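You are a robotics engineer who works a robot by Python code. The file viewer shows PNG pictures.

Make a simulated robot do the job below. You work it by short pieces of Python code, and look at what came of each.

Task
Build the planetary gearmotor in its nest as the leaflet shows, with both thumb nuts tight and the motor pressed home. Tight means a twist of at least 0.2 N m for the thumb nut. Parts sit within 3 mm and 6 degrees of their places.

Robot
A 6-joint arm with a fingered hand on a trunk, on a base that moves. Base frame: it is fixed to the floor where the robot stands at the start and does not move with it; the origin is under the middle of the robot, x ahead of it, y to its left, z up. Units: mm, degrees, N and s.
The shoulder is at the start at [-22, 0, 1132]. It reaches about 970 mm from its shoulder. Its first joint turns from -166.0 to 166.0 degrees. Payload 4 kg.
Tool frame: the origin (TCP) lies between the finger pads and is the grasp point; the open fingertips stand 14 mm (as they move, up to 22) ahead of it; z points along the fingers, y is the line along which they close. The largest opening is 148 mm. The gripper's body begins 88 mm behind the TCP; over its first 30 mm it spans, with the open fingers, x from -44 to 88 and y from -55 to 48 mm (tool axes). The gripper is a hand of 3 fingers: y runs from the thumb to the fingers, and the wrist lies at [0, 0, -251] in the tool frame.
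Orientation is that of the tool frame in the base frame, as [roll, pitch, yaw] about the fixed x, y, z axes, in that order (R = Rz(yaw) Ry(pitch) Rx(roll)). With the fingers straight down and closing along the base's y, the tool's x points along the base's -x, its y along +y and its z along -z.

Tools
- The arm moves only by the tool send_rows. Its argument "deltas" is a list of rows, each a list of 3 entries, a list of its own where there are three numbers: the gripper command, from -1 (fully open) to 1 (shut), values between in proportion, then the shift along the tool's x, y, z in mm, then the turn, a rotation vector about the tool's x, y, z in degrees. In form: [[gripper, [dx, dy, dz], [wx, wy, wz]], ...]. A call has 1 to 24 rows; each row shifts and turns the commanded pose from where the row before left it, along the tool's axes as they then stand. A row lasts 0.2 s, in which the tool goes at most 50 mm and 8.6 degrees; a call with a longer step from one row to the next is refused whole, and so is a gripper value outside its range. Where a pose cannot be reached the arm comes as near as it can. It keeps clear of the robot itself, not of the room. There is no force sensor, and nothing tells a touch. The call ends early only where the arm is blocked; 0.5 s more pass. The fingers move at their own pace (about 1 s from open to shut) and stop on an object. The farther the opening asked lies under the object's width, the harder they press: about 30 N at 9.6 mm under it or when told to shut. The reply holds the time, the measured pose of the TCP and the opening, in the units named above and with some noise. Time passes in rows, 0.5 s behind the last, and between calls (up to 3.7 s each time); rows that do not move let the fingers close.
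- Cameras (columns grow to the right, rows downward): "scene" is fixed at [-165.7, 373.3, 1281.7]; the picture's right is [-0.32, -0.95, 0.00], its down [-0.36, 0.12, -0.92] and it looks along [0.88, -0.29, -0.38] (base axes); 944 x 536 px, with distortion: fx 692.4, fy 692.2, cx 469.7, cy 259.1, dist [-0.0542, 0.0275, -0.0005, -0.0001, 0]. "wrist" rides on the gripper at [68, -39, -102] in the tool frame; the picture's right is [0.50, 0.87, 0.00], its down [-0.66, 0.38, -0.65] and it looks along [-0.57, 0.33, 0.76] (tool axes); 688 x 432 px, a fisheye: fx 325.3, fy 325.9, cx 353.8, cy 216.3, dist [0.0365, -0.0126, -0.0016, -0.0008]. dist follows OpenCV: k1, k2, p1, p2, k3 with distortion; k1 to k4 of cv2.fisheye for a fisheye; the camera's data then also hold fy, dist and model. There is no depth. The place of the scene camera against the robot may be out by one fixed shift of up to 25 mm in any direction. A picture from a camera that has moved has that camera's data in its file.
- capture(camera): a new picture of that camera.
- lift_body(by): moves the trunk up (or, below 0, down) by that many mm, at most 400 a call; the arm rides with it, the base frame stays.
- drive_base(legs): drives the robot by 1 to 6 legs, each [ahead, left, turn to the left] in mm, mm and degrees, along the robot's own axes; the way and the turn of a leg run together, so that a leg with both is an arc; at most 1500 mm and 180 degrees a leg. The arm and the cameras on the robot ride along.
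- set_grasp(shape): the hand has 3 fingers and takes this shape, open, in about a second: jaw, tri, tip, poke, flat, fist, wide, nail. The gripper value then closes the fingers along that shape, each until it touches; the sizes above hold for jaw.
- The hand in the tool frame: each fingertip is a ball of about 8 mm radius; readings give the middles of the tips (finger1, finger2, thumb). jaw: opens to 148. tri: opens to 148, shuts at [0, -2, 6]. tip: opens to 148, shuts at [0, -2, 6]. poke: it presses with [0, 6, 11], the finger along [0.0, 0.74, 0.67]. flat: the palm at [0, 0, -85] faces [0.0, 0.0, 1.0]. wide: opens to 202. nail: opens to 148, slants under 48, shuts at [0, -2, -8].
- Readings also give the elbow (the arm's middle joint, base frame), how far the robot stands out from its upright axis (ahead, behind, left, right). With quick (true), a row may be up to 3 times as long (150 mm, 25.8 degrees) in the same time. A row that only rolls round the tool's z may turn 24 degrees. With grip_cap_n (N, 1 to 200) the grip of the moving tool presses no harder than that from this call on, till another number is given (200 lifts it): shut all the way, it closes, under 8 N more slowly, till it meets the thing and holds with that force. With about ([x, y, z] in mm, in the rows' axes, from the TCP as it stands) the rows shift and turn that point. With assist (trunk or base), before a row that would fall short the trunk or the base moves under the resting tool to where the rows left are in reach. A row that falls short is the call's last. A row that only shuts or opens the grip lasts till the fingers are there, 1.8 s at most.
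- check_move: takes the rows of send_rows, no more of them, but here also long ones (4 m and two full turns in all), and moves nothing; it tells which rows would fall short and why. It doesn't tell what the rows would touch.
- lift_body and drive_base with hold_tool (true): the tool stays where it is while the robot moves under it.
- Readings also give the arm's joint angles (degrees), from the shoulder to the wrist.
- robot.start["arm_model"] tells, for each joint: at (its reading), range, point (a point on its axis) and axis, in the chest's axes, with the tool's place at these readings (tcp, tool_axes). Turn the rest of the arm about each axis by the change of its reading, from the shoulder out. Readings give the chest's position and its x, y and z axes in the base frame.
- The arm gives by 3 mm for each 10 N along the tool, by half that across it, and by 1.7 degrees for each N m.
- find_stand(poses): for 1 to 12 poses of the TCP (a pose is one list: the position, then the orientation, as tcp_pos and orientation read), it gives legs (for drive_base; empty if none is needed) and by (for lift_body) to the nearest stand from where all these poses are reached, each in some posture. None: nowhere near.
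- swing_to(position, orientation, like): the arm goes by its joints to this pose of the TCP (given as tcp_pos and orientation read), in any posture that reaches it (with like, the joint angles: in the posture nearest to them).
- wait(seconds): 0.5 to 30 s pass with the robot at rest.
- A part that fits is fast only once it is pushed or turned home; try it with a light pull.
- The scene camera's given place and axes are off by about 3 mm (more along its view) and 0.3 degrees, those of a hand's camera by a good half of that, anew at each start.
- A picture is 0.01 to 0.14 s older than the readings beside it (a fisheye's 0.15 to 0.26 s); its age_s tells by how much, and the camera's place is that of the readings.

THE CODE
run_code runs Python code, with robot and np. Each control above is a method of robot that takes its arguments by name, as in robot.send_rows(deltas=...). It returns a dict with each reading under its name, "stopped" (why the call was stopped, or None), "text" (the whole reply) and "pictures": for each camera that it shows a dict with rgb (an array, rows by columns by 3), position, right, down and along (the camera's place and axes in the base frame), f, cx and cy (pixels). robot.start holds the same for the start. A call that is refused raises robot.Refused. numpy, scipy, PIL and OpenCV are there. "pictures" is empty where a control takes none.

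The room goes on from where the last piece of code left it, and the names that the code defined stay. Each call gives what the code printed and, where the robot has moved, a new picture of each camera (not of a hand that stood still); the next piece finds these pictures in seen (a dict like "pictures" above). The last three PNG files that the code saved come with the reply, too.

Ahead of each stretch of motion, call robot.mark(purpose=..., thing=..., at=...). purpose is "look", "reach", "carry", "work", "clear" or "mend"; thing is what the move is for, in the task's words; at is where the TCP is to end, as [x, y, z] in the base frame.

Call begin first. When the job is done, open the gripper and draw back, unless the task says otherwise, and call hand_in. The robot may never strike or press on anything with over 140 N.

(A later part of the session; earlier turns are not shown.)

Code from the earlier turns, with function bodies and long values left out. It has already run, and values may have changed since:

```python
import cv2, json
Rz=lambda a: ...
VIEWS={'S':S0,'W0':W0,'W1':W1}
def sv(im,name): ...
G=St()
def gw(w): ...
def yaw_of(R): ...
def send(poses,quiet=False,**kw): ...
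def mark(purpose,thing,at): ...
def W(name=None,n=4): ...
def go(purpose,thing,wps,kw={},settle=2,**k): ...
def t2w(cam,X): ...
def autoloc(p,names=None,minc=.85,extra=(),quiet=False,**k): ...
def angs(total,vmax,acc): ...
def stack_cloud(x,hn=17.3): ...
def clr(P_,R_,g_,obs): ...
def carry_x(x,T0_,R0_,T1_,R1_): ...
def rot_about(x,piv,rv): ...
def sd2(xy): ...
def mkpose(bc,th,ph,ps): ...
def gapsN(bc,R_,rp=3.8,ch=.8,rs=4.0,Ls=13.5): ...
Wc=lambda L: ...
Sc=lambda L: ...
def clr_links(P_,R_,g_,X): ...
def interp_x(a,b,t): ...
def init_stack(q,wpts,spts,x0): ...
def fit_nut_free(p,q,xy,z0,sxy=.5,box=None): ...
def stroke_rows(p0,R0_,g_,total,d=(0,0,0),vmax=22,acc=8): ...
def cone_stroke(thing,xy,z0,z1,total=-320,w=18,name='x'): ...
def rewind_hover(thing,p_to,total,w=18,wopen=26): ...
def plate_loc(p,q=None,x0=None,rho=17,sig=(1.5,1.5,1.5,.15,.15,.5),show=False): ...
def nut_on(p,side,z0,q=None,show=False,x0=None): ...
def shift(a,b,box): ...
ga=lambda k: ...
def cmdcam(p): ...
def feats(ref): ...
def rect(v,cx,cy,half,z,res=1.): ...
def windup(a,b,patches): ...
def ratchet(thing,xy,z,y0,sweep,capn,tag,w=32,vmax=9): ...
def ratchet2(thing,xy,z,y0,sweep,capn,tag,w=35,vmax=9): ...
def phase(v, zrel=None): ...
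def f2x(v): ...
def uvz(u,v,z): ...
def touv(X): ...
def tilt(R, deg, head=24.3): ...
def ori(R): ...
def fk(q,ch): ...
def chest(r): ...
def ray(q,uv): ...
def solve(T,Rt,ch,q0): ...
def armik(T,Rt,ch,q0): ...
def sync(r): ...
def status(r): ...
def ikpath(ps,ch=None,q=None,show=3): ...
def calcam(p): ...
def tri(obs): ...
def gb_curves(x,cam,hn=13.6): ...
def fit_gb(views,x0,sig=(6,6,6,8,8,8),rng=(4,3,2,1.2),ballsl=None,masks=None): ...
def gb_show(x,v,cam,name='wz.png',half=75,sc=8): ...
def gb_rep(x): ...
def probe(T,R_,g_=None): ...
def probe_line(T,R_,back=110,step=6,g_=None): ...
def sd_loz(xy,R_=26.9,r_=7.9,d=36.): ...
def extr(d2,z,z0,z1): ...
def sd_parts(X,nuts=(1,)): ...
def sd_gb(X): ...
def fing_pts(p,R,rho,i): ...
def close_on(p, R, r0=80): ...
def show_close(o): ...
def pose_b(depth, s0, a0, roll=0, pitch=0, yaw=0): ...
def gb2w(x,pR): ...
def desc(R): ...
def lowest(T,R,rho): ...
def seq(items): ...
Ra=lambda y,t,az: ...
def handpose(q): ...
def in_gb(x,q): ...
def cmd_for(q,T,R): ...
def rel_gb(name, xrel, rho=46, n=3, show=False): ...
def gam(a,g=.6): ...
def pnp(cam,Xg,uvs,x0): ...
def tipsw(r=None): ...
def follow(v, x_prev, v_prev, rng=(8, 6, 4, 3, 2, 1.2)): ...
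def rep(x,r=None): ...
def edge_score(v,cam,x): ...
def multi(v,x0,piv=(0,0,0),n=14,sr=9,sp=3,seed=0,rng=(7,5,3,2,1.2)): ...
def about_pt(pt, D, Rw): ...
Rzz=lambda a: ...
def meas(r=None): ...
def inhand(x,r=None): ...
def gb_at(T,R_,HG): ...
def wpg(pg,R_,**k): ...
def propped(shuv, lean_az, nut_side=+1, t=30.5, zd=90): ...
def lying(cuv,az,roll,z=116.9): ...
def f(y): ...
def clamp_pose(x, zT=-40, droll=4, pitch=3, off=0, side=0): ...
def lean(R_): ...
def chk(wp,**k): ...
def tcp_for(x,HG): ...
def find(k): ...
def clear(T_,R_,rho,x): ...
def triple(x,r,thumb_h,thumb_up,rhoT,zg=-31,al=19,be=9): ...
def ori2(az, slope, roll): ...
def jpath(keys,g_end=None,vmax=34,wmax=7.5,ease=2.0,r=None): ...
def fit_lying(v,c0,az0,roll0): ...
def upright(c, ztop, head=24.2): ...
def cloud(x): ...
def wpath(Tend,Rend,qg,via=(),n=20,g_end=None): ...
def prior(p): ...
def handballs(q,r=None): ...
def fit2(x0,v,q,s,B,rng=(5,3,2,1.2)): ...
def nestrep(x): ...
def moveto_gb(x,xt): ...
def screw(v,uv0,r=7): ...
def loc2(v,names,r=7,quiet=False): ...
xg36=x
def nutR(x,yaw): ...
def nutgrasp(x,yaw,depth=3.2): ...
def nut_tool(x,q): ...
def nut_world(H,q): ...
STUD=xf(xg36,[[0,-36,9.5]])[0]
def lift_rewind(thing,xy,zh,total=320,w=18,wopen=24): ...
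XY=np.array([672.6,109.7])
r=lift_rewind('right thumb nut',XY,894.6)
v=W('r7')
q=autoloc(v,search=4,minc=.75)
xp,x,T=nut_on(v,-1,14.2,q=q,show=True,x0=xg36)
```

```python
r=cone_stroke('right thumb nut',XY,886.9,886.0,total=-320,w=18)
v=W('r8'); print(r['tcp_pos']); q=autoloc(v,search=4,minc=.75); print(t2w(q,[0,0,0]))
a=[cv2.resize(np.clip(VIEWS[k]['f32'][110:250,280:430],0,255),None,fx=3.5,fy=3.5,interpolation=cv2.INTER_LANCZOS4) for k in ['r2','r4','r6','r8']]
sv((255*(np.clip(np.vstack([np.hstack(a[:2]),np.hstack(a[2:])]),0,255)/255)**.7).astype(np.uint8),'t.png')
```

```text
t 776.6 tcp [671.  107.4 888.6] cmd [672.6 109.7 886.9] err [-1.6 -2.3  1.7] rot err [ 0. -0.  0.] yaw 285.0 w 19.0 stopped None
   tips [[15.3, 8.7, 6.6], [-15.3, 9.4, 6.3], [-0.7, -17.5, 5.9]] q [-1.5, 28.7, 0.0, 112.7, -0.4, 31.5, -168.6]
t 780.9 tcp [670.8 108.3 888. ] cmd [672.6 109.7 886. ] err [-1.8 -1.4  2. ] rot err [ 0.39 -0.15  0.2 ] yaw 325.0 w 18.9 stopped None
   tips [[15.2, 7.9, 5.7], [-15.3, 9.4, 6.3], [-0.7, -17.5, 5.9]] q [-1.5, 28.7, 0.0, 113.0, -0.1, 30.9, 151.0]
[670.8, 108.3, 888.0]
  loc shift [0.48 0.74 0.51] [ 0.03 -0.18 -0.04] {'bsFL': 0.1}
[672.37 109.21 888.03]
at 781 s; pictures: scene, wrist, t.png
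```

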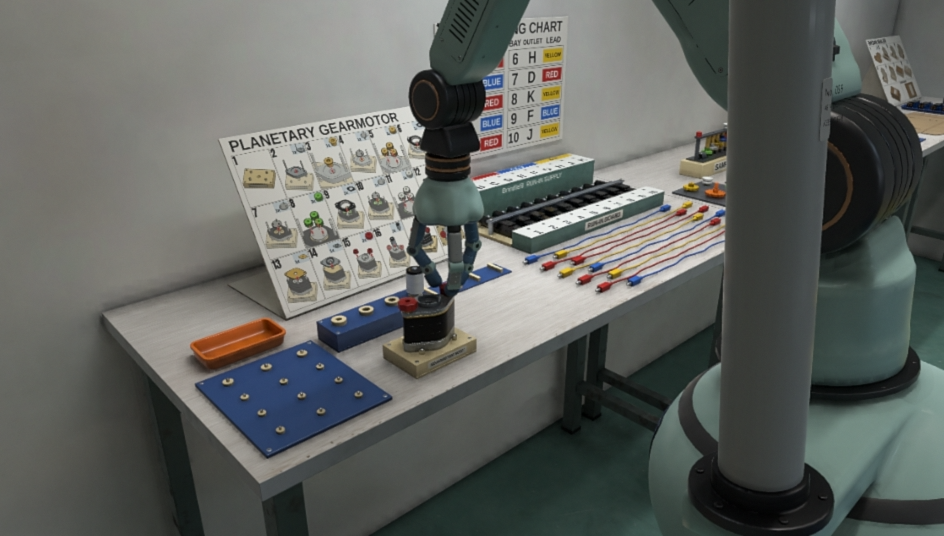

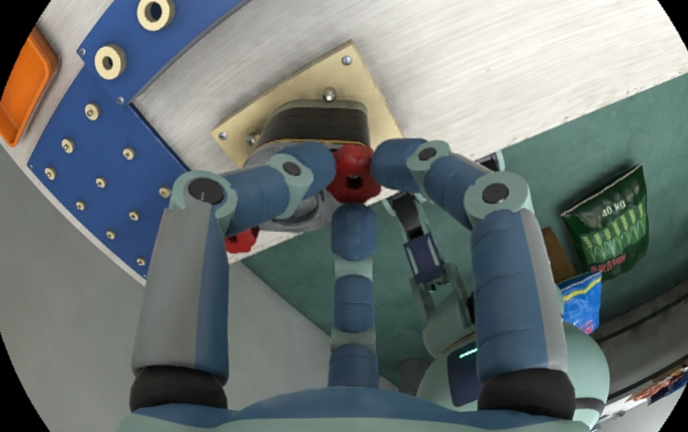

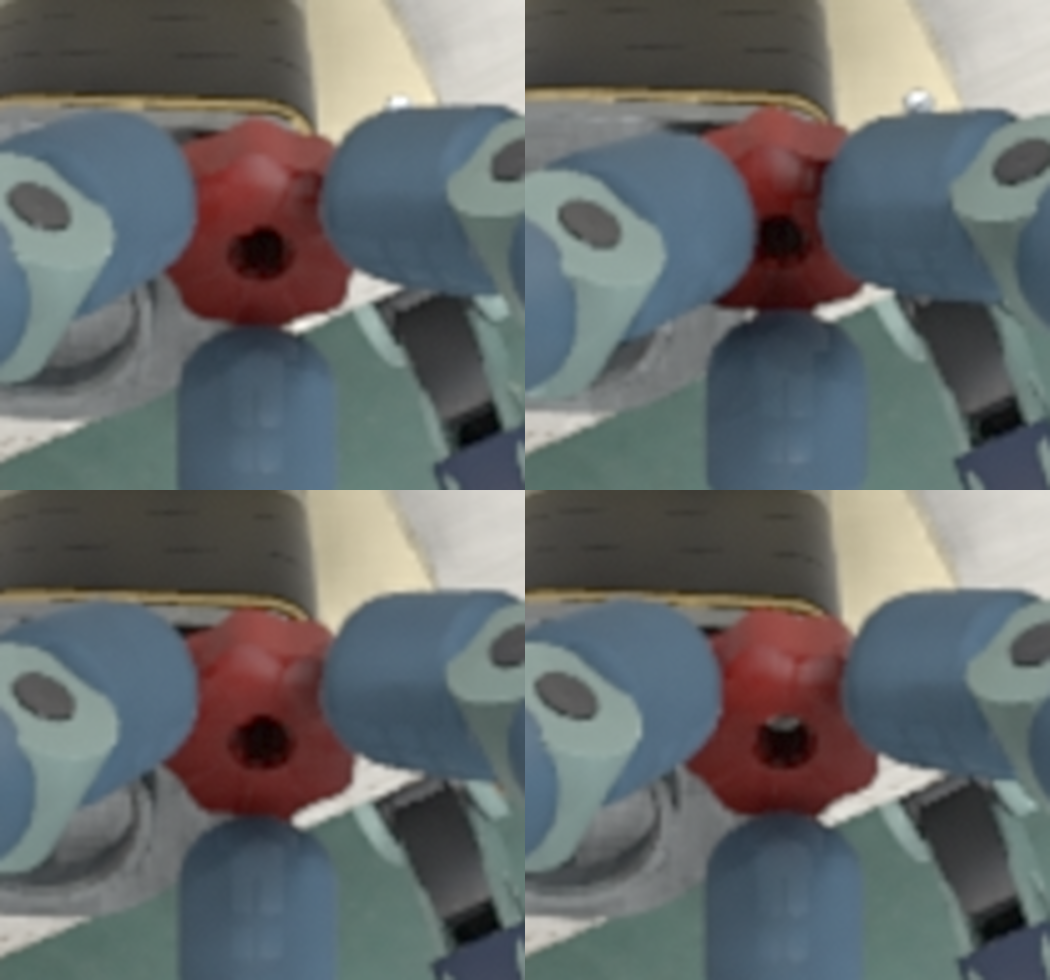

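```python
for k,vv in VIEWS.items():
    if isinstance(vv,dict) and 'cmd' in vv and np.linalg.norm(vv['cmd'][0][:2]-[643,174.5])<4 and vv['cmd'][0][2]<905:
        print(k,vv['cmd'][0].round(1),round(yaw_of(vv['cmd'][1]),1),vv['tcp'])
```

```text
n2_c [642.1 174.3 888.4] 284.0 [642.4 172.3 889.2]
n2_d [642.4 175.  883.2] 284.0 [643.5 174.1 885.3]
n2_e [641.3 174.1 882.4] 124.0 [642.  172.4 884.7]
n2_f [641.9 174.8 882.2] 324.0 [642.6 173.8 884.2]
n2_g [641.6 174.2 882.5] 284.0 [642.4 174.1 884.3]
tip_a [641.6 174.2 882.5] 284.0 [642.4 174.1 884.3]
up_a [642.3 174.5 903.1] 202.6 [642.4 173.2 903.3]
nl_a [643.1 175.4 894.1] 285.0 [644.  175.3 894.6]
nl_b [642.9 175.1 887.8] 285.0 [644.6 174.  892.5]
nl_c [642.9 175.1 887.5] 325.0 [644.1 174.  892.1]
nl_d [642.9 175.1 894.5] 325.0 [642.7 173.4 894.8]
nl_e [643.1 175.4 894.1] 285.0 [643.3 173.4 896.7]
nl_f [642.6 175.4 885.8] 325.0 [642.6 174.7 888.2]
nl_g [642.9 175.1 894.5] 325.0 [643.7 174.1 896.3]
nl_h [642.2 175.8 893. ] 285.0 [642.5 173.4 894.3]
nl_i [642.6 175.9 885.2] 325.0 [643.4 172.8 890.9]
nl_j [642.6 175.9 893.5] 39.0 [643.3 173.9 896. ]
nl_k [642.5 176.2 879.8] 35.0 [643.6 174.2 880.6]
nl_l [642.5 176.  879. ] 35.0 [643.5 175.1 878.9]
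nl_m [642.3 175.9 879. ] 8.0 [642.2 175.4 880.4]
nl_n [642.6 175.9 893. ] 285.0 [643.2 175.4 895.1]
nl_o [642.6 175.9 885.1] 35.0 [641.9 174.  888. ]
nl_p [642.4 176.  879.2] 35.0 [642.8 174.2 881.5]
nl_q [642.1 176.2 877.5] 35.0 [643.  176.2 879.2]
nl_r [641.9 176.1 877.5] 8.0 [643.1 175.5 877.1]
nl_s [642.3 175.9 893. ] 285.0 [641.6 175.2 895.1]
nl_t [642.3 175.9 885. ] 35.0 [642.9 173.9 889.8]
nl_u [642.1 176.  878.5] 35.0 [642.1 175.6 882. ]
nl_v [641.6 175.8 877.1] 33.0 [641.7 176.  878.3]
nl_w [641.5 175.7 877.1] 19.0 [641.9 175.8 878.5]
nl_x [641.4 175.7 877.1] 7.0 [642.8 175.6 878.7]
ra0 [641.4 175.7 877.1] 7.0 [642.5 174.4 879.5]
ra1 [641.8 175.7 878. ] 33.0 [642.6 176.3 879.1]
ra2 [641.6 175.6 878. ] 7.0 [642.6 175.9 879.7]
rb0 [641.6 175.6 878. ] 7.0 [642.7 174.5 879.5]
rb1 [641.7 175.6 877.8] 33.0 [642.3 176.2 878.7]
rb2 [641.5 175.5 877.8] 6.0 [642.6 175.6 878.9]
rc0 [641.5 175.5 877.8] 6.0 [642.4 174.8 878.8]
rc1 [641.7 175.6 877.6] 34.0 [643.4 173.7 878.9]
rc2 [641.5 175.5 877.6] 6.0 [642.3 173.9 877.4]
rc3 [641.5 175.5 877.6] 6.0 [642.4 173.9 877.4]
rd0 [641.5 175.5 877.6] 6.0 [641.2 175.4 880.4]
rd1 [641.4 175.6 877.8] 33.0 [641.6 175.3 880.5]
rd2 [641.1 175.5 877.8] 1.0 [641.5 174.9 879.9]
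rd3 [641.1 175.5 877.8] 1.0 [641.7 174.6 880.1]
re1 [641.3 175.6 877.8] 32.0 [642.3 174.7 881.1]
re2 [641.  175.5 877.8] 1.0 [642.1 175.1 879.7]
re30 [641.  175.5 877.8] 1.0 [643.4 173.7 879.8]
re31 [641.  175.5 877.8] 1.0 [643.9 175.1 885.1]
re32 [641.  175.5 877.8] 1.0 [643.9 175.4 884.1]
rf0 [641.3 175.6 893. ] 1.0 [642.6 173.3 896.1]
rf1 [639.8 174.3 877.2] 35.0 [641.3 173.2 880.6]
rf2 [639.6 173.6 875.2] 35.0 [641.4 174.1 876.6]
rf3 [641.  175.  875.2] 9.0 [641.9 174.8 877.2]
rf40 [641.  175.  875.2] 9.0 [642.3 174.9 877.2]
rf41 [641.  175.  875.2] 9.0 [642.4 175.  877.2]
rf42 [641.  175.  875.2] 9.0 [642.6 174.2 877.8]
rf5 [640.9 175.  875.2] 4.0 [642.5 174.1 877.8]
rf6 [640.9 175.  875.2] 4.0 [642.5 174.2 877.9]
fall0 [640.9 175.  875.2] 4.0 [642.5 174.2 877.9]
at 781 s; pictures: none, as the robot has not moved
```

```python
ks=['nl_c','nl_f','nl_i','nl_n','nl_o','nl_s','nl_t','ra1','rb1','rd1','r7','r8']
a=[]
for k in ks:
    im=cv2.resize(np.clip(VIEWS[k]['f32'][140:220,315:395],0,255),None,fx=4,fy=4,interpolation=cv2.INTER_LANCZOS4)
    im=(255*(np.clip(im,0,255)/255)**.7).astype(np.uint8).copy(); cv2.putText(im,k,(5,20),0,.7,(255,255,0),2); a.append(im)
sv(np.vstack([np.hstack(a[i:i+4]) for i in (0,4,8)]),'t.png')
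# log of the left nut's strokes
idx=[i for i,l in enumerate(G.log) if np.linalg.norm(l[0][:2]-[642.5,175.5])<2 and l[0][2]<900]
for i in idx[-70:]:
    l=G.log[i]; print(i,l[3]['time'],l[0].round(1),round(yaw_of(l[1])),round((1-l[2])*74,1),l[3]['tcp_pos'][2],l[3].get('opening'))
```

```text
250 457.2 [642.9 175.1 887.8] 285 18.0 892.5 None
251 461.9 [642.9 175.1 887.5] 325 18.0 892.1 None
252 462.8 [642.9 175.1 894.5] 325 18.0 894.8 None
253 466.9 [643.1 175.4 894.1] 285 18.0 896.7 None
254 467.7 [642.6 175.4 886.6] 285 18.0 891.5 None
255 472.0 [642.6 175.4 885.8] 325 18.0 888.2 None
256 472.9 [642.9 175.1 894.5] 325 18.0 896.3 None
257 476.8 [642.2 175.8 893. ] 285 18.0 894.3 None
258 477.6 [642.6 175.9 885.5] 285 18.0 890.7 None
259 481.9 [642.6 175.9 885.2] 325 18.0 890.9 None
260 485.2 [642.6 175.9 893.5] 39 34.0 896.0 None
261 486.1 [642.5 176.2 879.8] 35 34.0 880.6 None
262 486.6 [642.5 176.  879. ] 35 34.0 879.2 None
263 487.7 [642.5 176.  879. ] 35 0.0 878.9 None
264 490.4 [642.3 175.9 879. ] 8 0.0 880.4 None
265 492.3 [642.3 175.9 879. ] 8 32.0 880.3 None
266 493.1 [642.5 175.9 893. ] 8 32.0 894.0 None
267 496.6 [642.6 175.9 893. ] 285 18.0 895.1 None
268 497.1 [642.6 175.9 885.3] 285 18.0 891.3 None
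269 500.5 [642.6 175.9 885.1] 35 18.0 888.0 None
270 501.4 [642.6 175.9 885.1] 35 34.0 886.4 None
271 502.1 [642.4 176.  879.2] 35 34.0 881.5 None
272 502.6 [642.1 176.2 877.5] 35 34.0 879.0 None
273 503.9 [642.1 176.2 877.5] 35 0.0 879.2 None
274 506.4 [641.9 176.1 877.5] 8 0.0 877.1 None
275 508.3 [641.9 176.1 877.5] 8 32.0 879.2 None
276 509.0 [642.2 175.9 893. ] 8 32.0 895.4 None
277 512.5 [642.3 175.9 893. ] 285 14.0 895.1 None
278 513.3 [642.3 175.9 885.3] 285 14.0 890.5 None
279 517.0 [642.3 175.9 885. ] 35 14.0 889.8 None
280 517.9 [642.3 175.9 885. ] 35 34.0 886.7 None
281 518.6 [642.1 176.  878.5] 35 34.0 882.0 None
282 519.1 [641.6 175.8 877.1] 33 34.0 879.7 None
283 520.3 [641.6 175.8 877.1] 33 0.0 878.3 None
284 522.2 [641.5 175.7 877.1] 19 0.0 878.5 None
285 524.5 [641.4 175.7 877.1] 7 0.0 878.7 None
286 526.2 [641.4 175.7 877.1] 7 31.0 879.5 None
287 527.6 [641.8 175.7 878. ] 33 31.0 879.5 None
288 528.5 [641.8 175.7 878. ] 33 0.0 879.1 None
289 531.1 [641.6 175.6 878. ] 7 0.0 879.7 None
290 532.7 [641.6 175.6 878. ] 7 31.0 879.5 None
291 534.0 [641.7 175.6 877.8] 33 31.0 879.5 None
292 534.9 [641.7 175.6 877.8] 33 0.0 878.7 None
293 537.1 [641.5 175.5 877.8] 6 0.0 878.9 None
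294 538.4 [641.5 175.5 877.8] 6 31.0 878.8 None
295 539.7 [641.7 175.6 877.6] 34 31.0 880.4 None
296 540.4 [641.7 175.6 877.6] 34 0.0 878.9 None
297 542.0 [641.5 175.5 877.6] 6 0.0 877.4 None
298 542.2 [641.5 175.5 877.6] 6 0.0 877.4 None
299 543.2 [641.5 175.5 877.6] 6 32.0 880.4 None
300 544.8 [641.4 175.6 877.8] 33 32.0 880.5 None
301 546.5 [641.4 175.6 877.8] 33 0.0 877.7 None
302 548.2 [641.1 175.5 877.8] 1 0.0 879.9 None
303 548.6 [641.1 175.5 877.8] 1 0.0 880.1 None
304 551.0 [641.3 175.6 877.8] 32 35.0 881.1 None
305 552.4 [641.3 175.6 877.8] 32 0.0 879.8 None
306 554.2 [641.  175.5 877.8] 1 0.0 879.7 None
307 555.0 [641.  175.5 877.8] 1 0.0 879.8 None
308 556.1 [641.  175.5 877.8] 1 0.0 885.1 None
309 556.8 [641.  175.5 877.8] 1 0.0 884.1 None
310 557.7 [641.3 175.6 893. ] 1 0.0 896.2 None
311 558.6 [641.3 175.6 893. ] 1 36.0 896.1 None
312 558.9 [641.3 175.6 893. ] 1 36.0 896.1 None
316 564.5 [641.  175.  875.2] 9 0.0 877.2 None
317 565.2 [641.  175.  875.2] 9 0.0 877.2 None
318 565.8 [641.  175.  875.2] 9 0.0 877.2 None
319 566.3 [641.  175.  875.2] 9 0.0 877.8 None
320 568.0 [640.9 175.  875.2] 4 0.0 877.8 None
321 569.1 [640.9 175.  875.2] 4 33.0 877.9 None
322 569.6 [640.9 175.  875.2] 4 33.0 877.9 None
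at 781 s; pictures: t.png
```

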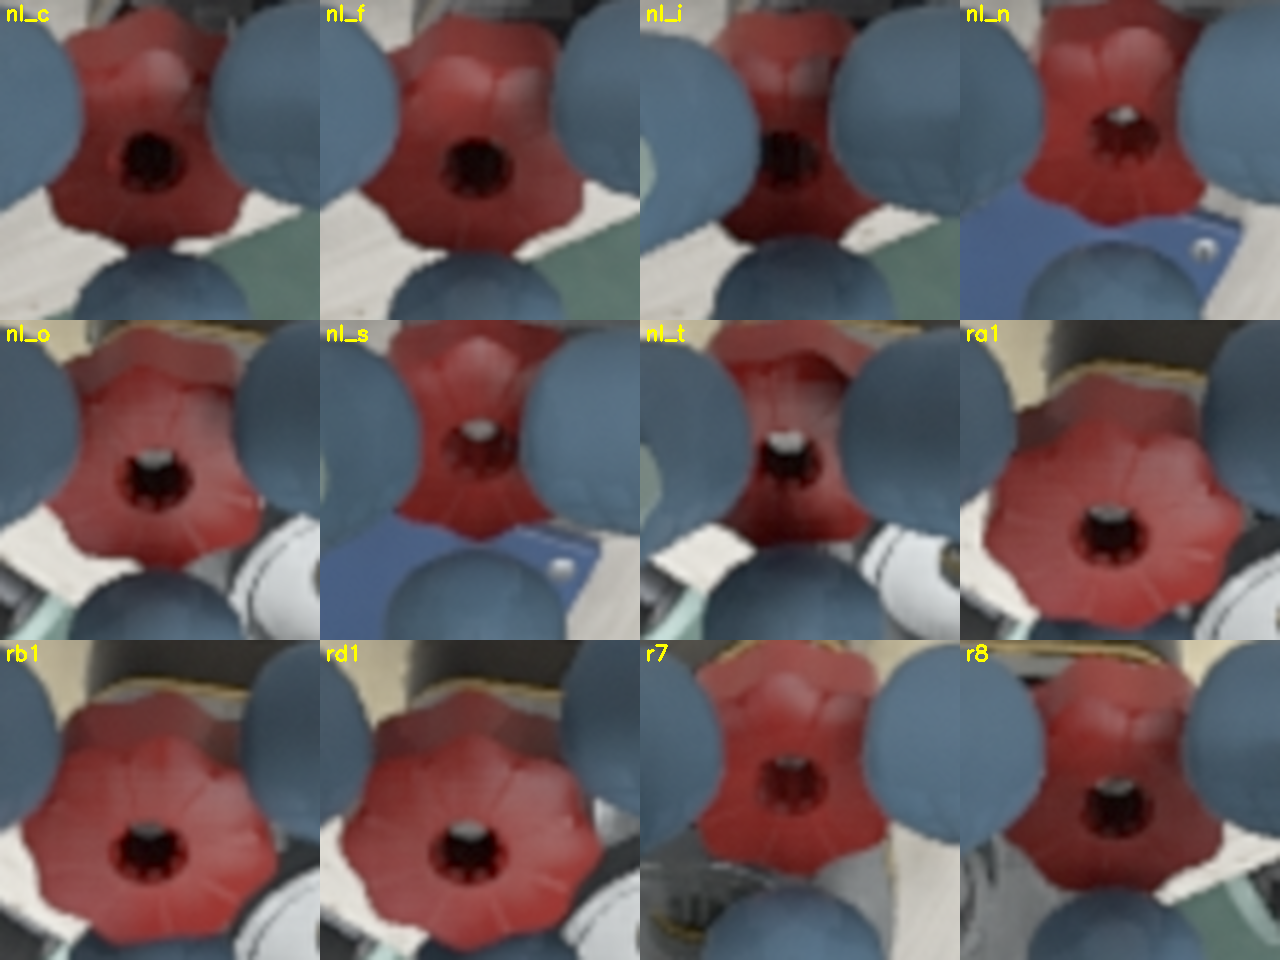

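```python
r=lift_rewind('right thumb nut',XY,894.0)
v=W('r9',6); q=autoloc(v,search=4,minc=.75)
xp,x,T=nut_on(v,-1,13.4,q=q,show=False,x0=xg36); print(T,G.p, x)
ks=['nl_h','nl_n','nl_s','r5','r7','r9']
a=[]
for k in ks:
    im=cv2.resize(np.clip(VIEWS[k]['f32'][156:196,335:375],0,255),None,fx=10,fy=10,interpolation=cv2.INTER_LANCZOS4)
    im=(255*(np.clip(im,0,255)/255)**.6).astype(np.uint8).copy(); cv2.putText(im,k,(5,20),0,.7,(255,255,0),2); a.append(im)
sv(np.vstack([np.hstack(a[i:i+3]) for i in (0,3)]),'t.png')
```

```text
t 785.2 tcp [672.2 108.2 890.8] cmd [672.6 109.7 894. ] err [-0.4 -1.5 -3.2] rot err [-0.05  0.19  0.  ] yaw 285.0 w 17.9 stopped None
   tips [[15.2, 7.9, 5.7], [-14.3, 7.5, 5.9], [-0.7, -17.5, 5.9]] q [-1.5, 28.3, 0.0, 112.6, -0.3, 32.1, -168.8]
  loc shift [ 1.18  0.32 -0.09] [ 0.08 -0.11 -0.03] {'nsBR': 0.09}
  plate [657.95 141.2  862.97  -0.09  -0.13  24.14] 0.33 41 | nut h 14.29 dxy [-0.03  0.06] phase 10.7 e 0.32 | stud-T [  0.6   -0.26 -30.01]
[672.04 108.62 893.05] [672.6 109.7 894. ] [672.61 108.43 877.26  -0.11  -2.17  10.7 ]
at 785 s; pictures: scene, wrist, t.png
```

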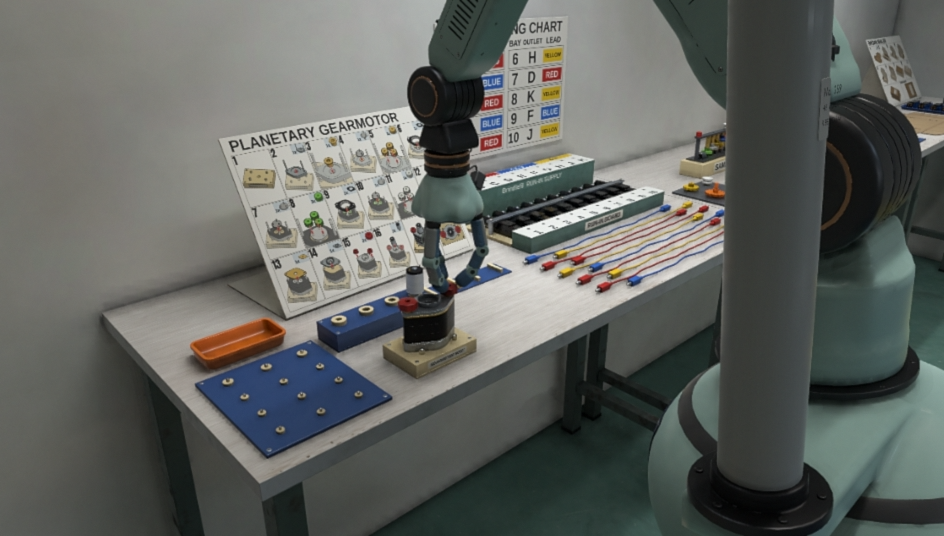

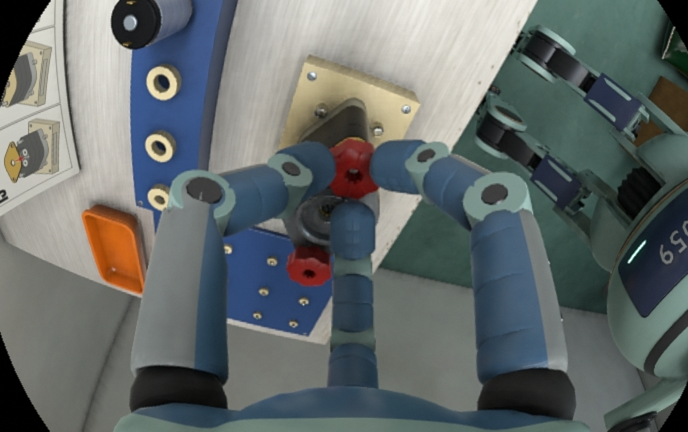

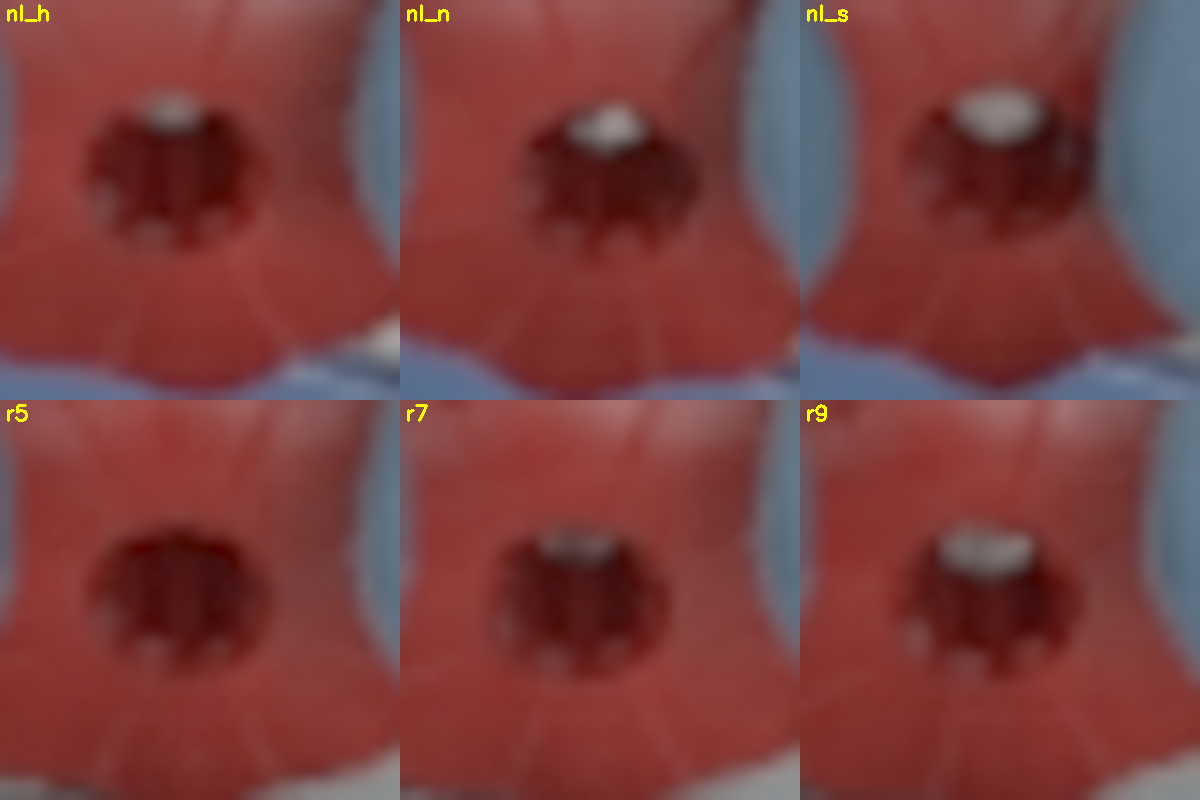

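```python
XY=np.array([672.7,109.6])
r=cone_stroke('right thumb nut',XY,886.1,885.6,total=-320,w=17)
v=W('r10'); q=autoloc(v,search=4,minc=.75); print(t2w(q,[0,0,0]))
xp,x,T=nut_on(v,-1,13.2,q=q,show=True,x0=xg36)
a=[cv2.resize(np.clip(VIEWS[k]['f32'][110:250,280:430],0,255),None,fx=3.5,fy=3.5,interpolation=cv2.INTER_LANCZOS4) for k in ['r2','r6','r8','r10']]
sv((255*(np.clip(np.vstack([np.hstack(a[:2]),np.hstack(a[2:])]),0,255)/255)**.7).astype(np.uint8),'t.png')
```

```text
t 786.0 tcp [671.7 108.3 889. ] cmd [672.7 109.6 886.1] err [-1.  -1.3  2.9] rot err [ 0.07  0.12 -0.1 ] yaw 285.0 w 17.8 stopped None
   tips [[15.2, 7.9, 5.7], [-13.0, 8.0, 5.5], [-0.7, -17.5, 5.9]] q [-1.5, 28.8, 0.0, 112.6, -0.2, 31.6, -168.8]
t 790.3 tcp [672.8 107.3 889. ] cmd [672.7 109.6 885.6] err [ 0.1 -2.3  3.4] rot err [ 0.21 -0.39 -0.4 ] yaw 325.0 w 15.9 stopped None
   tips [[12.1, 7.9, 5.0], [-13.2, 8.7, 6.3], [-0.1, -13.6, 4.9]] q [-1.5, 28.6, 0.0, 113.1, -0.4, 30.8, 151.8]
  loc shift [0.4  0.41 0.29] [ 0.03 -0.11 -0.01] {'bsFL': 0.07}
[672.57 107.15 889.61]
  plate [655.39 144.12 858.81  -0.21   1.7   24.01] 0.3 57 | nut h 13.76 dxy [0.02 0.05] phase 2.8 e 0.37 | stud-T [ -2.17   4.22 -30.89]
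at 790 s; pictures: scene, wrist, w2.png, wz.png, t.png
```

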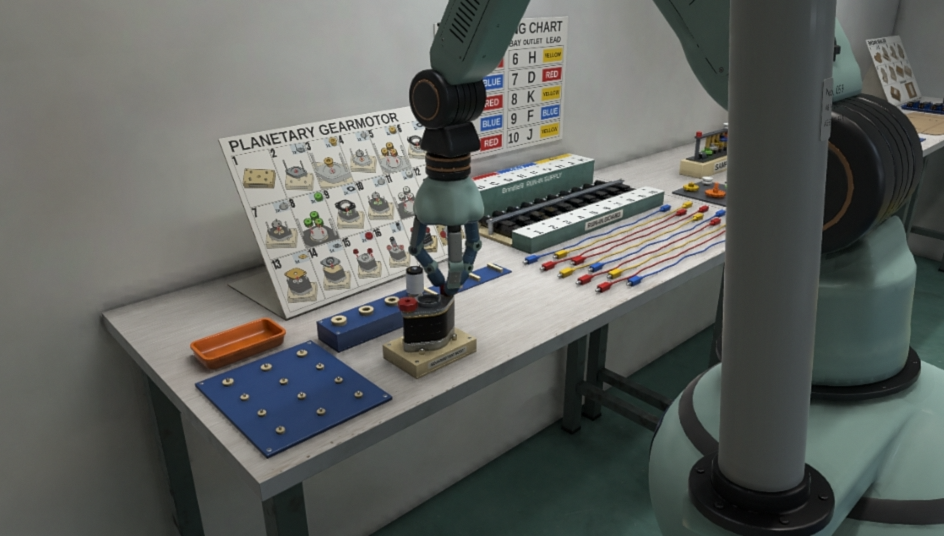

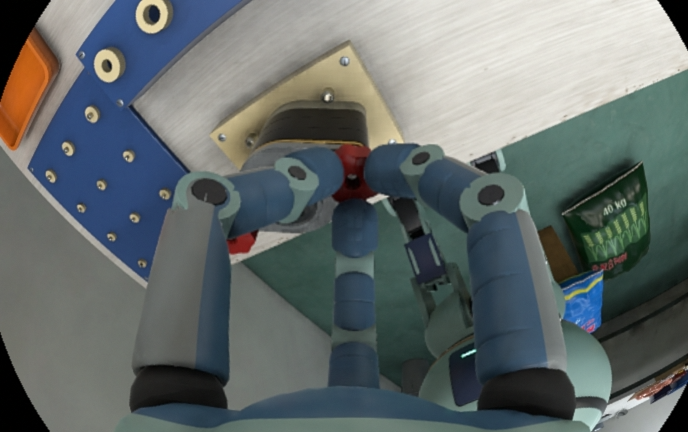

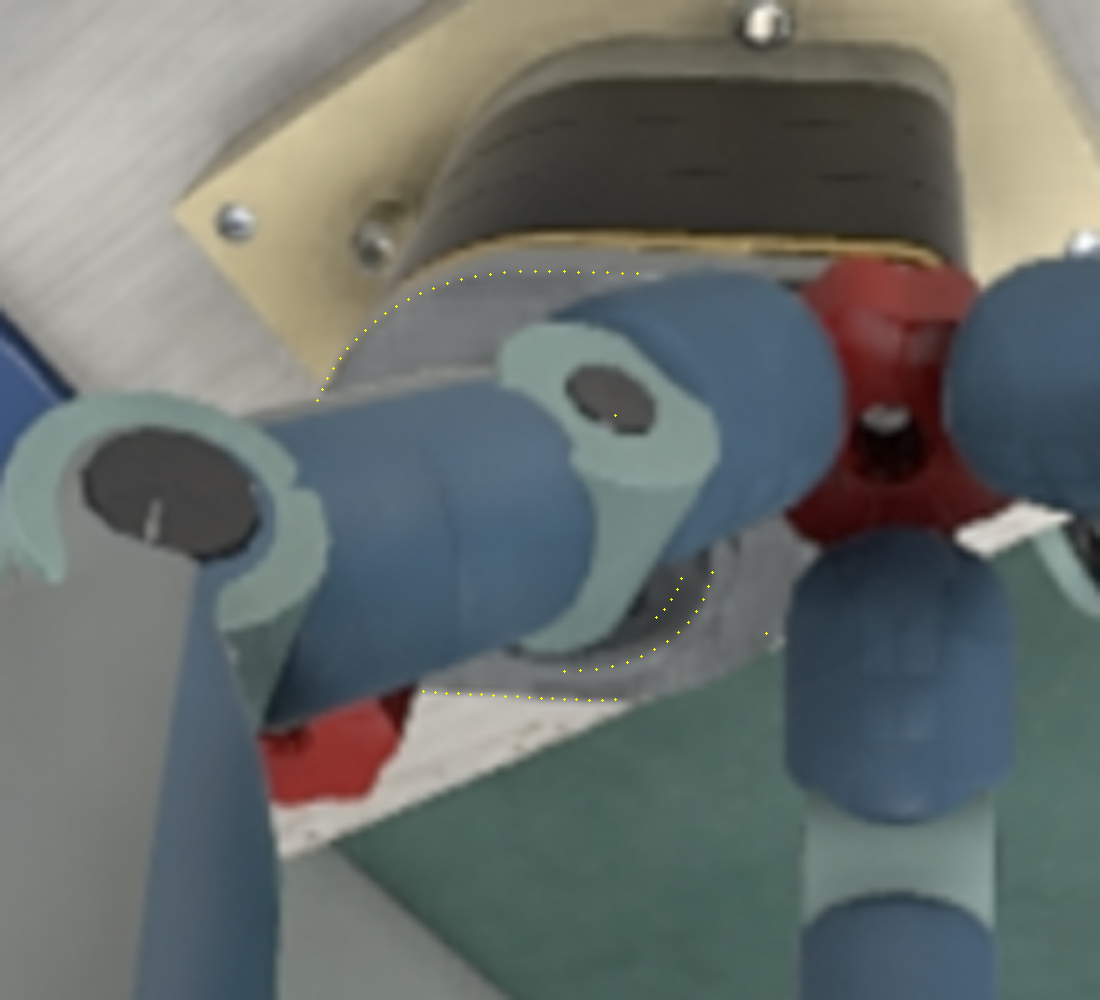

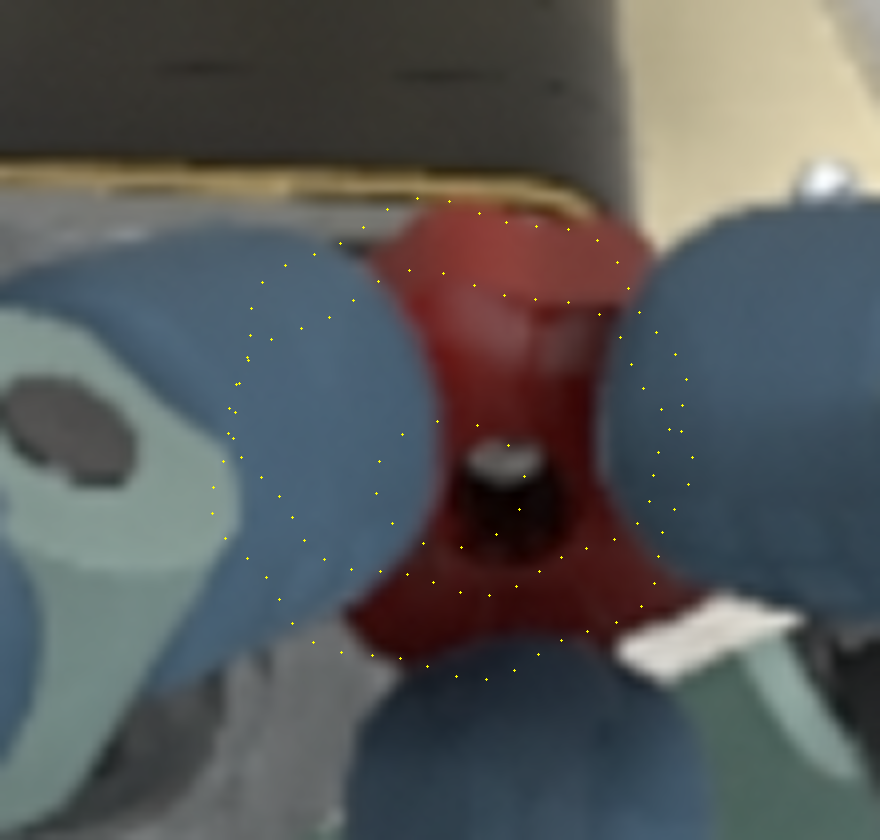

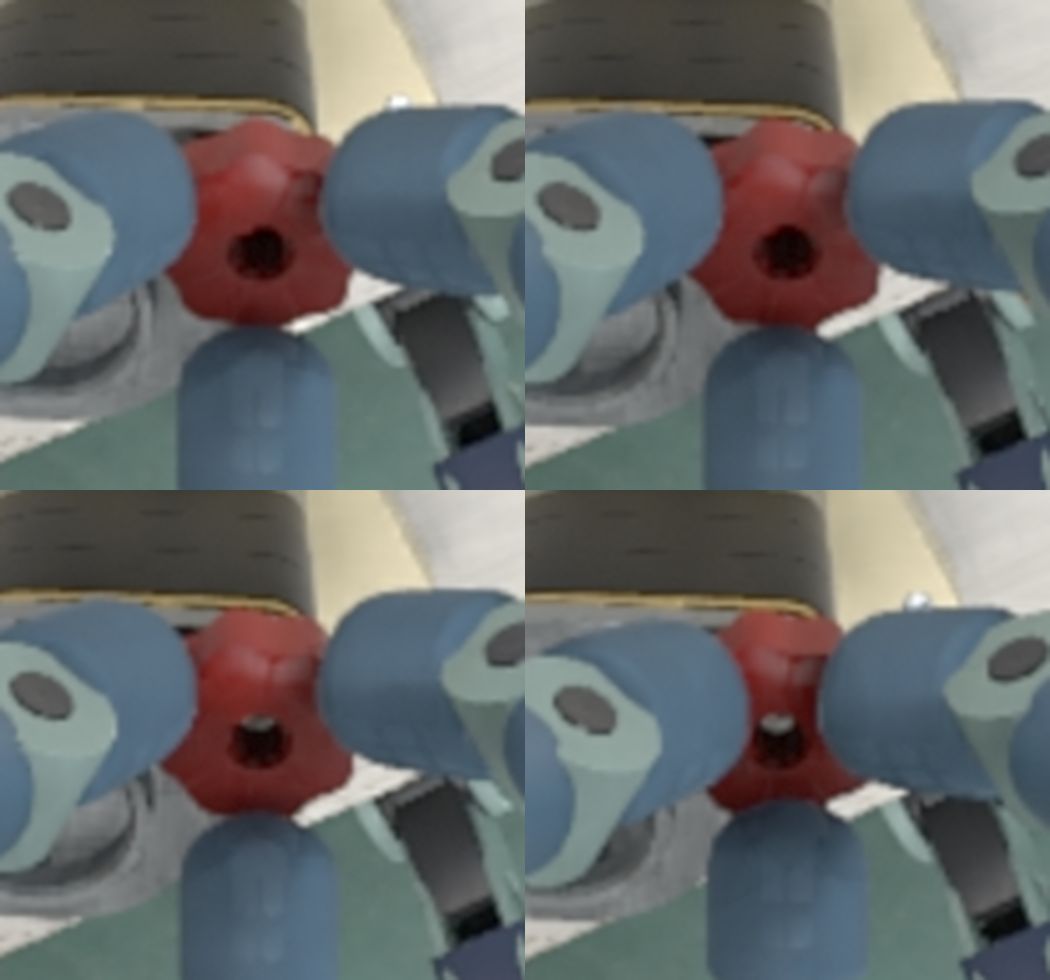

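```python
r=lift_rewind('right thumb nut',XY,893.5,total=133,w=33,wopen=33)
v=W('r11',6); q=autoloc(v,search=4,minc=.75); T=t2w(q,[0,0,0]); print(T,G.p)
xp,x,T=nut_on(v,-1,13.2,q=q,show=True,x0=xg36); print(x)
```

```text
t 793.0 tcp [671.4 110.8 891.8] cmd [672.7 109.6 893.5] err [-1.3  1.2 -1.7] rot err [-0.18 -0.13  0.1 ] yaw 98.0 w 32.4 stopped None
   tips [[21.9, 12.7, 6.1], [-22.3, 11.6, 6.1], [-0.3, -25.3, 6.6]] q [-1.6, 28.2, 0.0, 113.0, -0.6, 31.5, 18.7]
no landmarks
[674.11 109.11 893.26] [672.7 109.6 893.5]
  plate [657.81 142.5  862.99  -0.04   0.29  22.4 ] 0.32 170 | nut h 13.64 dxy [ 1.12 -0.34] phase 8.0 e 0.23 | stud-T [ -2.52   0.14 -30.28]
[672.71 108.9  876.63   0.07   0.31   7.97]
at 793 s; pictures: scene, wrist, w2.png, wz.png
```

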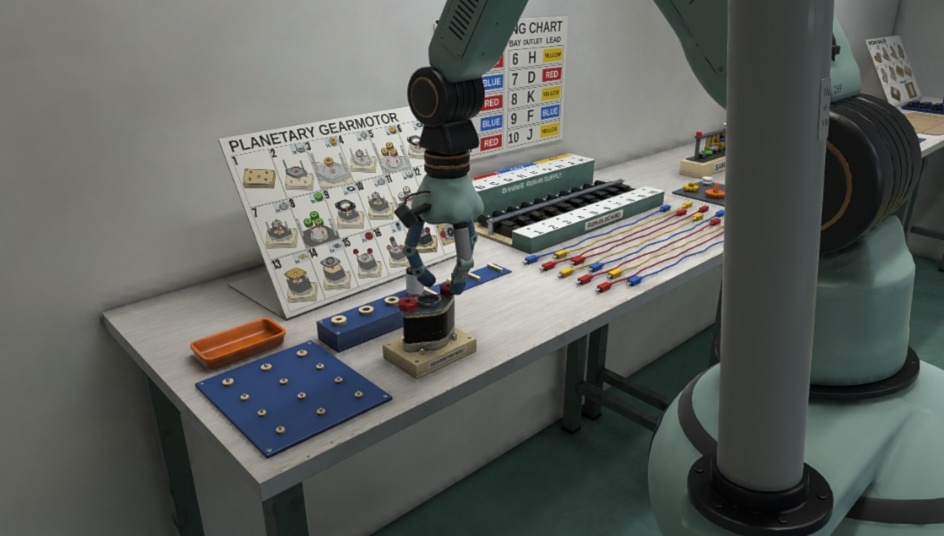

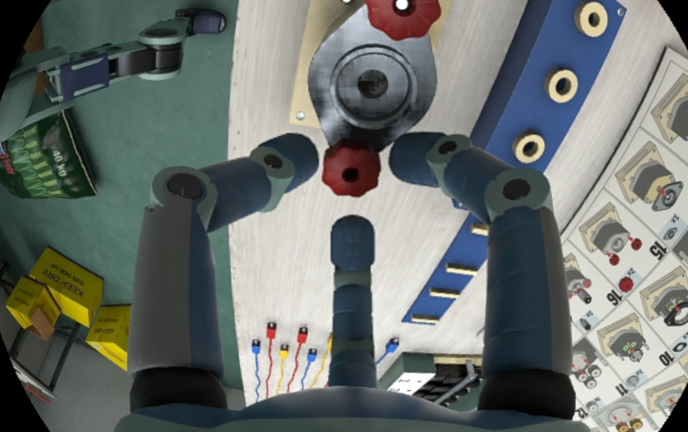

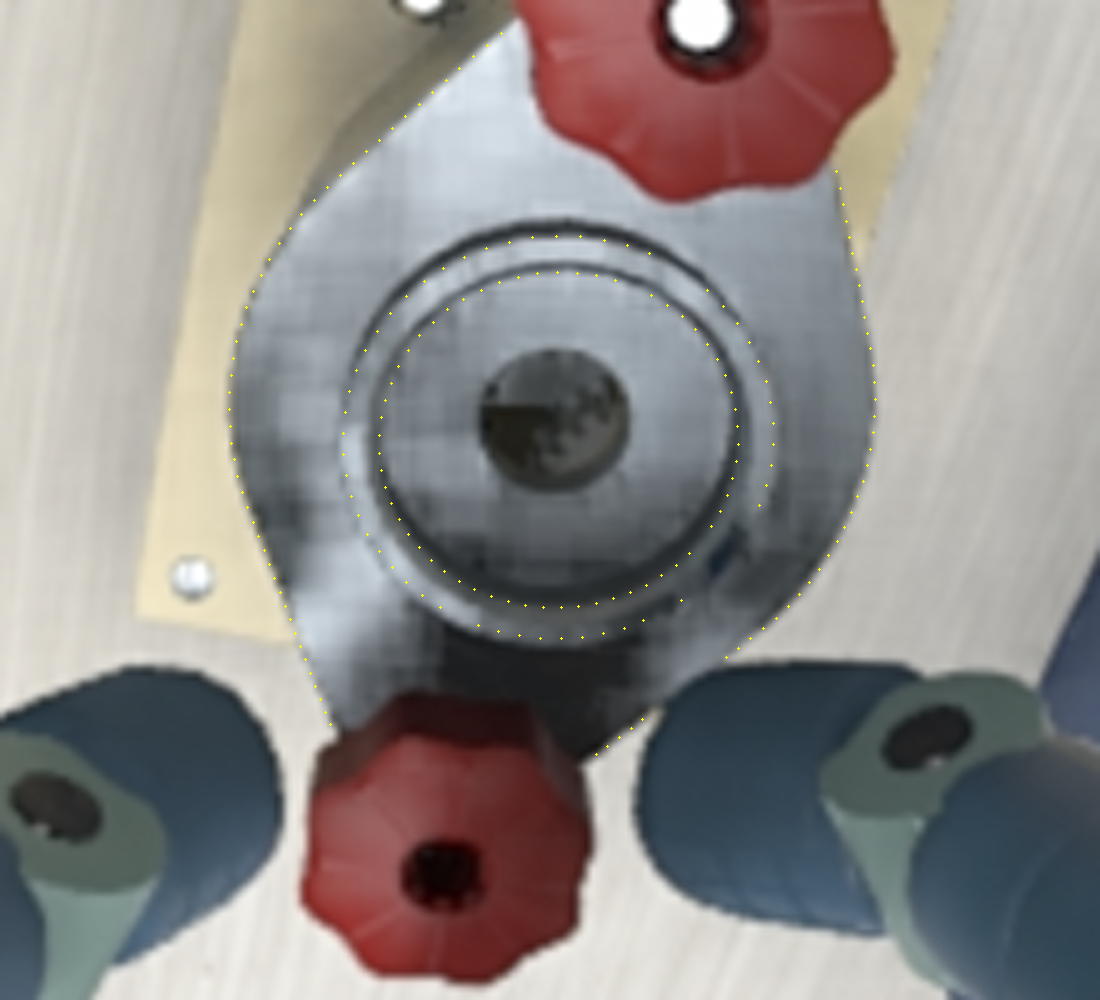

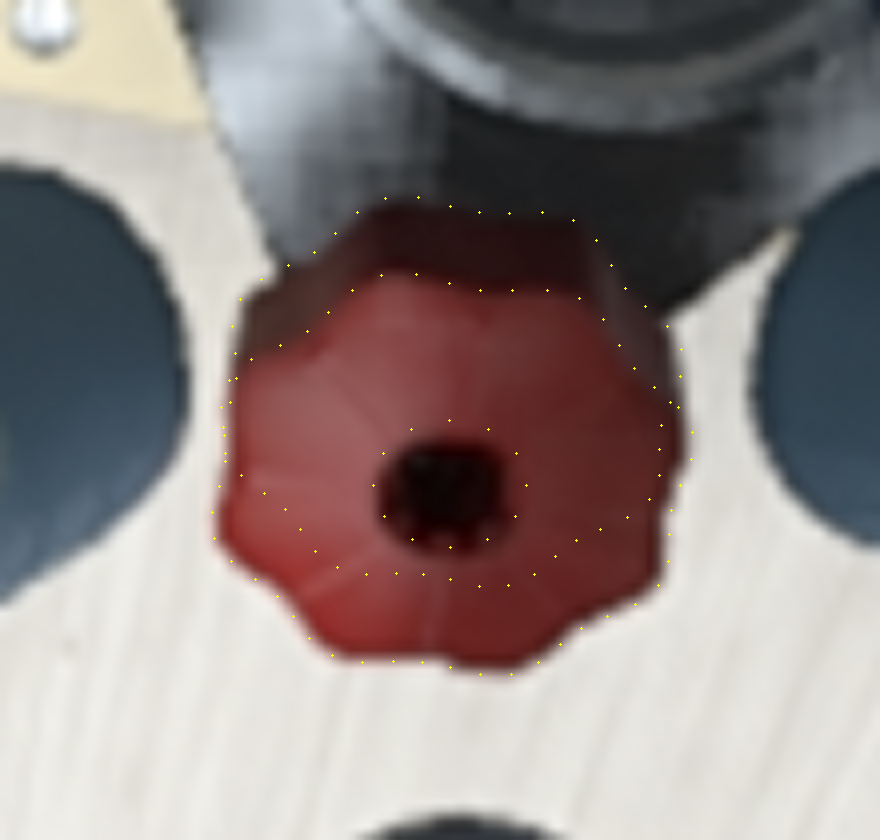

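```python
def relnut(v,show=True,z0=13.2):
    q=prior(v); xp,x,T=nut_on(v,-1,z0,q=q,show=show,x0=xg36); print('  nut-T',(x[:3]-T).round(2),'plate-Tz',round(xp[2]-T[2],2),'nut',x.round(2)); return xp,x,T
r=go('reach','right thumb nut',[dict(p=[671.6,109.6,878.3],yaw=99,w=33,v=20)],settle=2)
v=W('s1',6); xp,x,T=relnut(v)
```

```text
t 793.9 tcp [670.9 108.9 878.5] cmd [671.6 109.6 878.3] err [-0.7 -0.7  0.2] rot err [-0.04 -0.41 -0.1 ] yaw 99.0 w 32.5 stopped None
   tips [[20.7, 12.4, 6.6], [-22.3, 11.6, 6.1], [-0.3, -25.3, 6.6]] q [-1.6, 29.8, 0.0, 113.2, -0.5, 29.6, 17.8]
  plate [657.76 141.61 863.36  -2.25  -0.59  23.41] 0.46 119 | nut h 15.13 dxy [ 0.11 -0.31] phase 8.0 e 0.3 | stud-T [ -1.28   1.32 -14.17]
  nut-T [-1.16  1.01 -0.48] plate-Tz -15.61 nut [671.93 108.77 878.49  -1.31  -0.56   8.02]
at 794 s; pictures: scene, wrist, w2.png, wz.png
```

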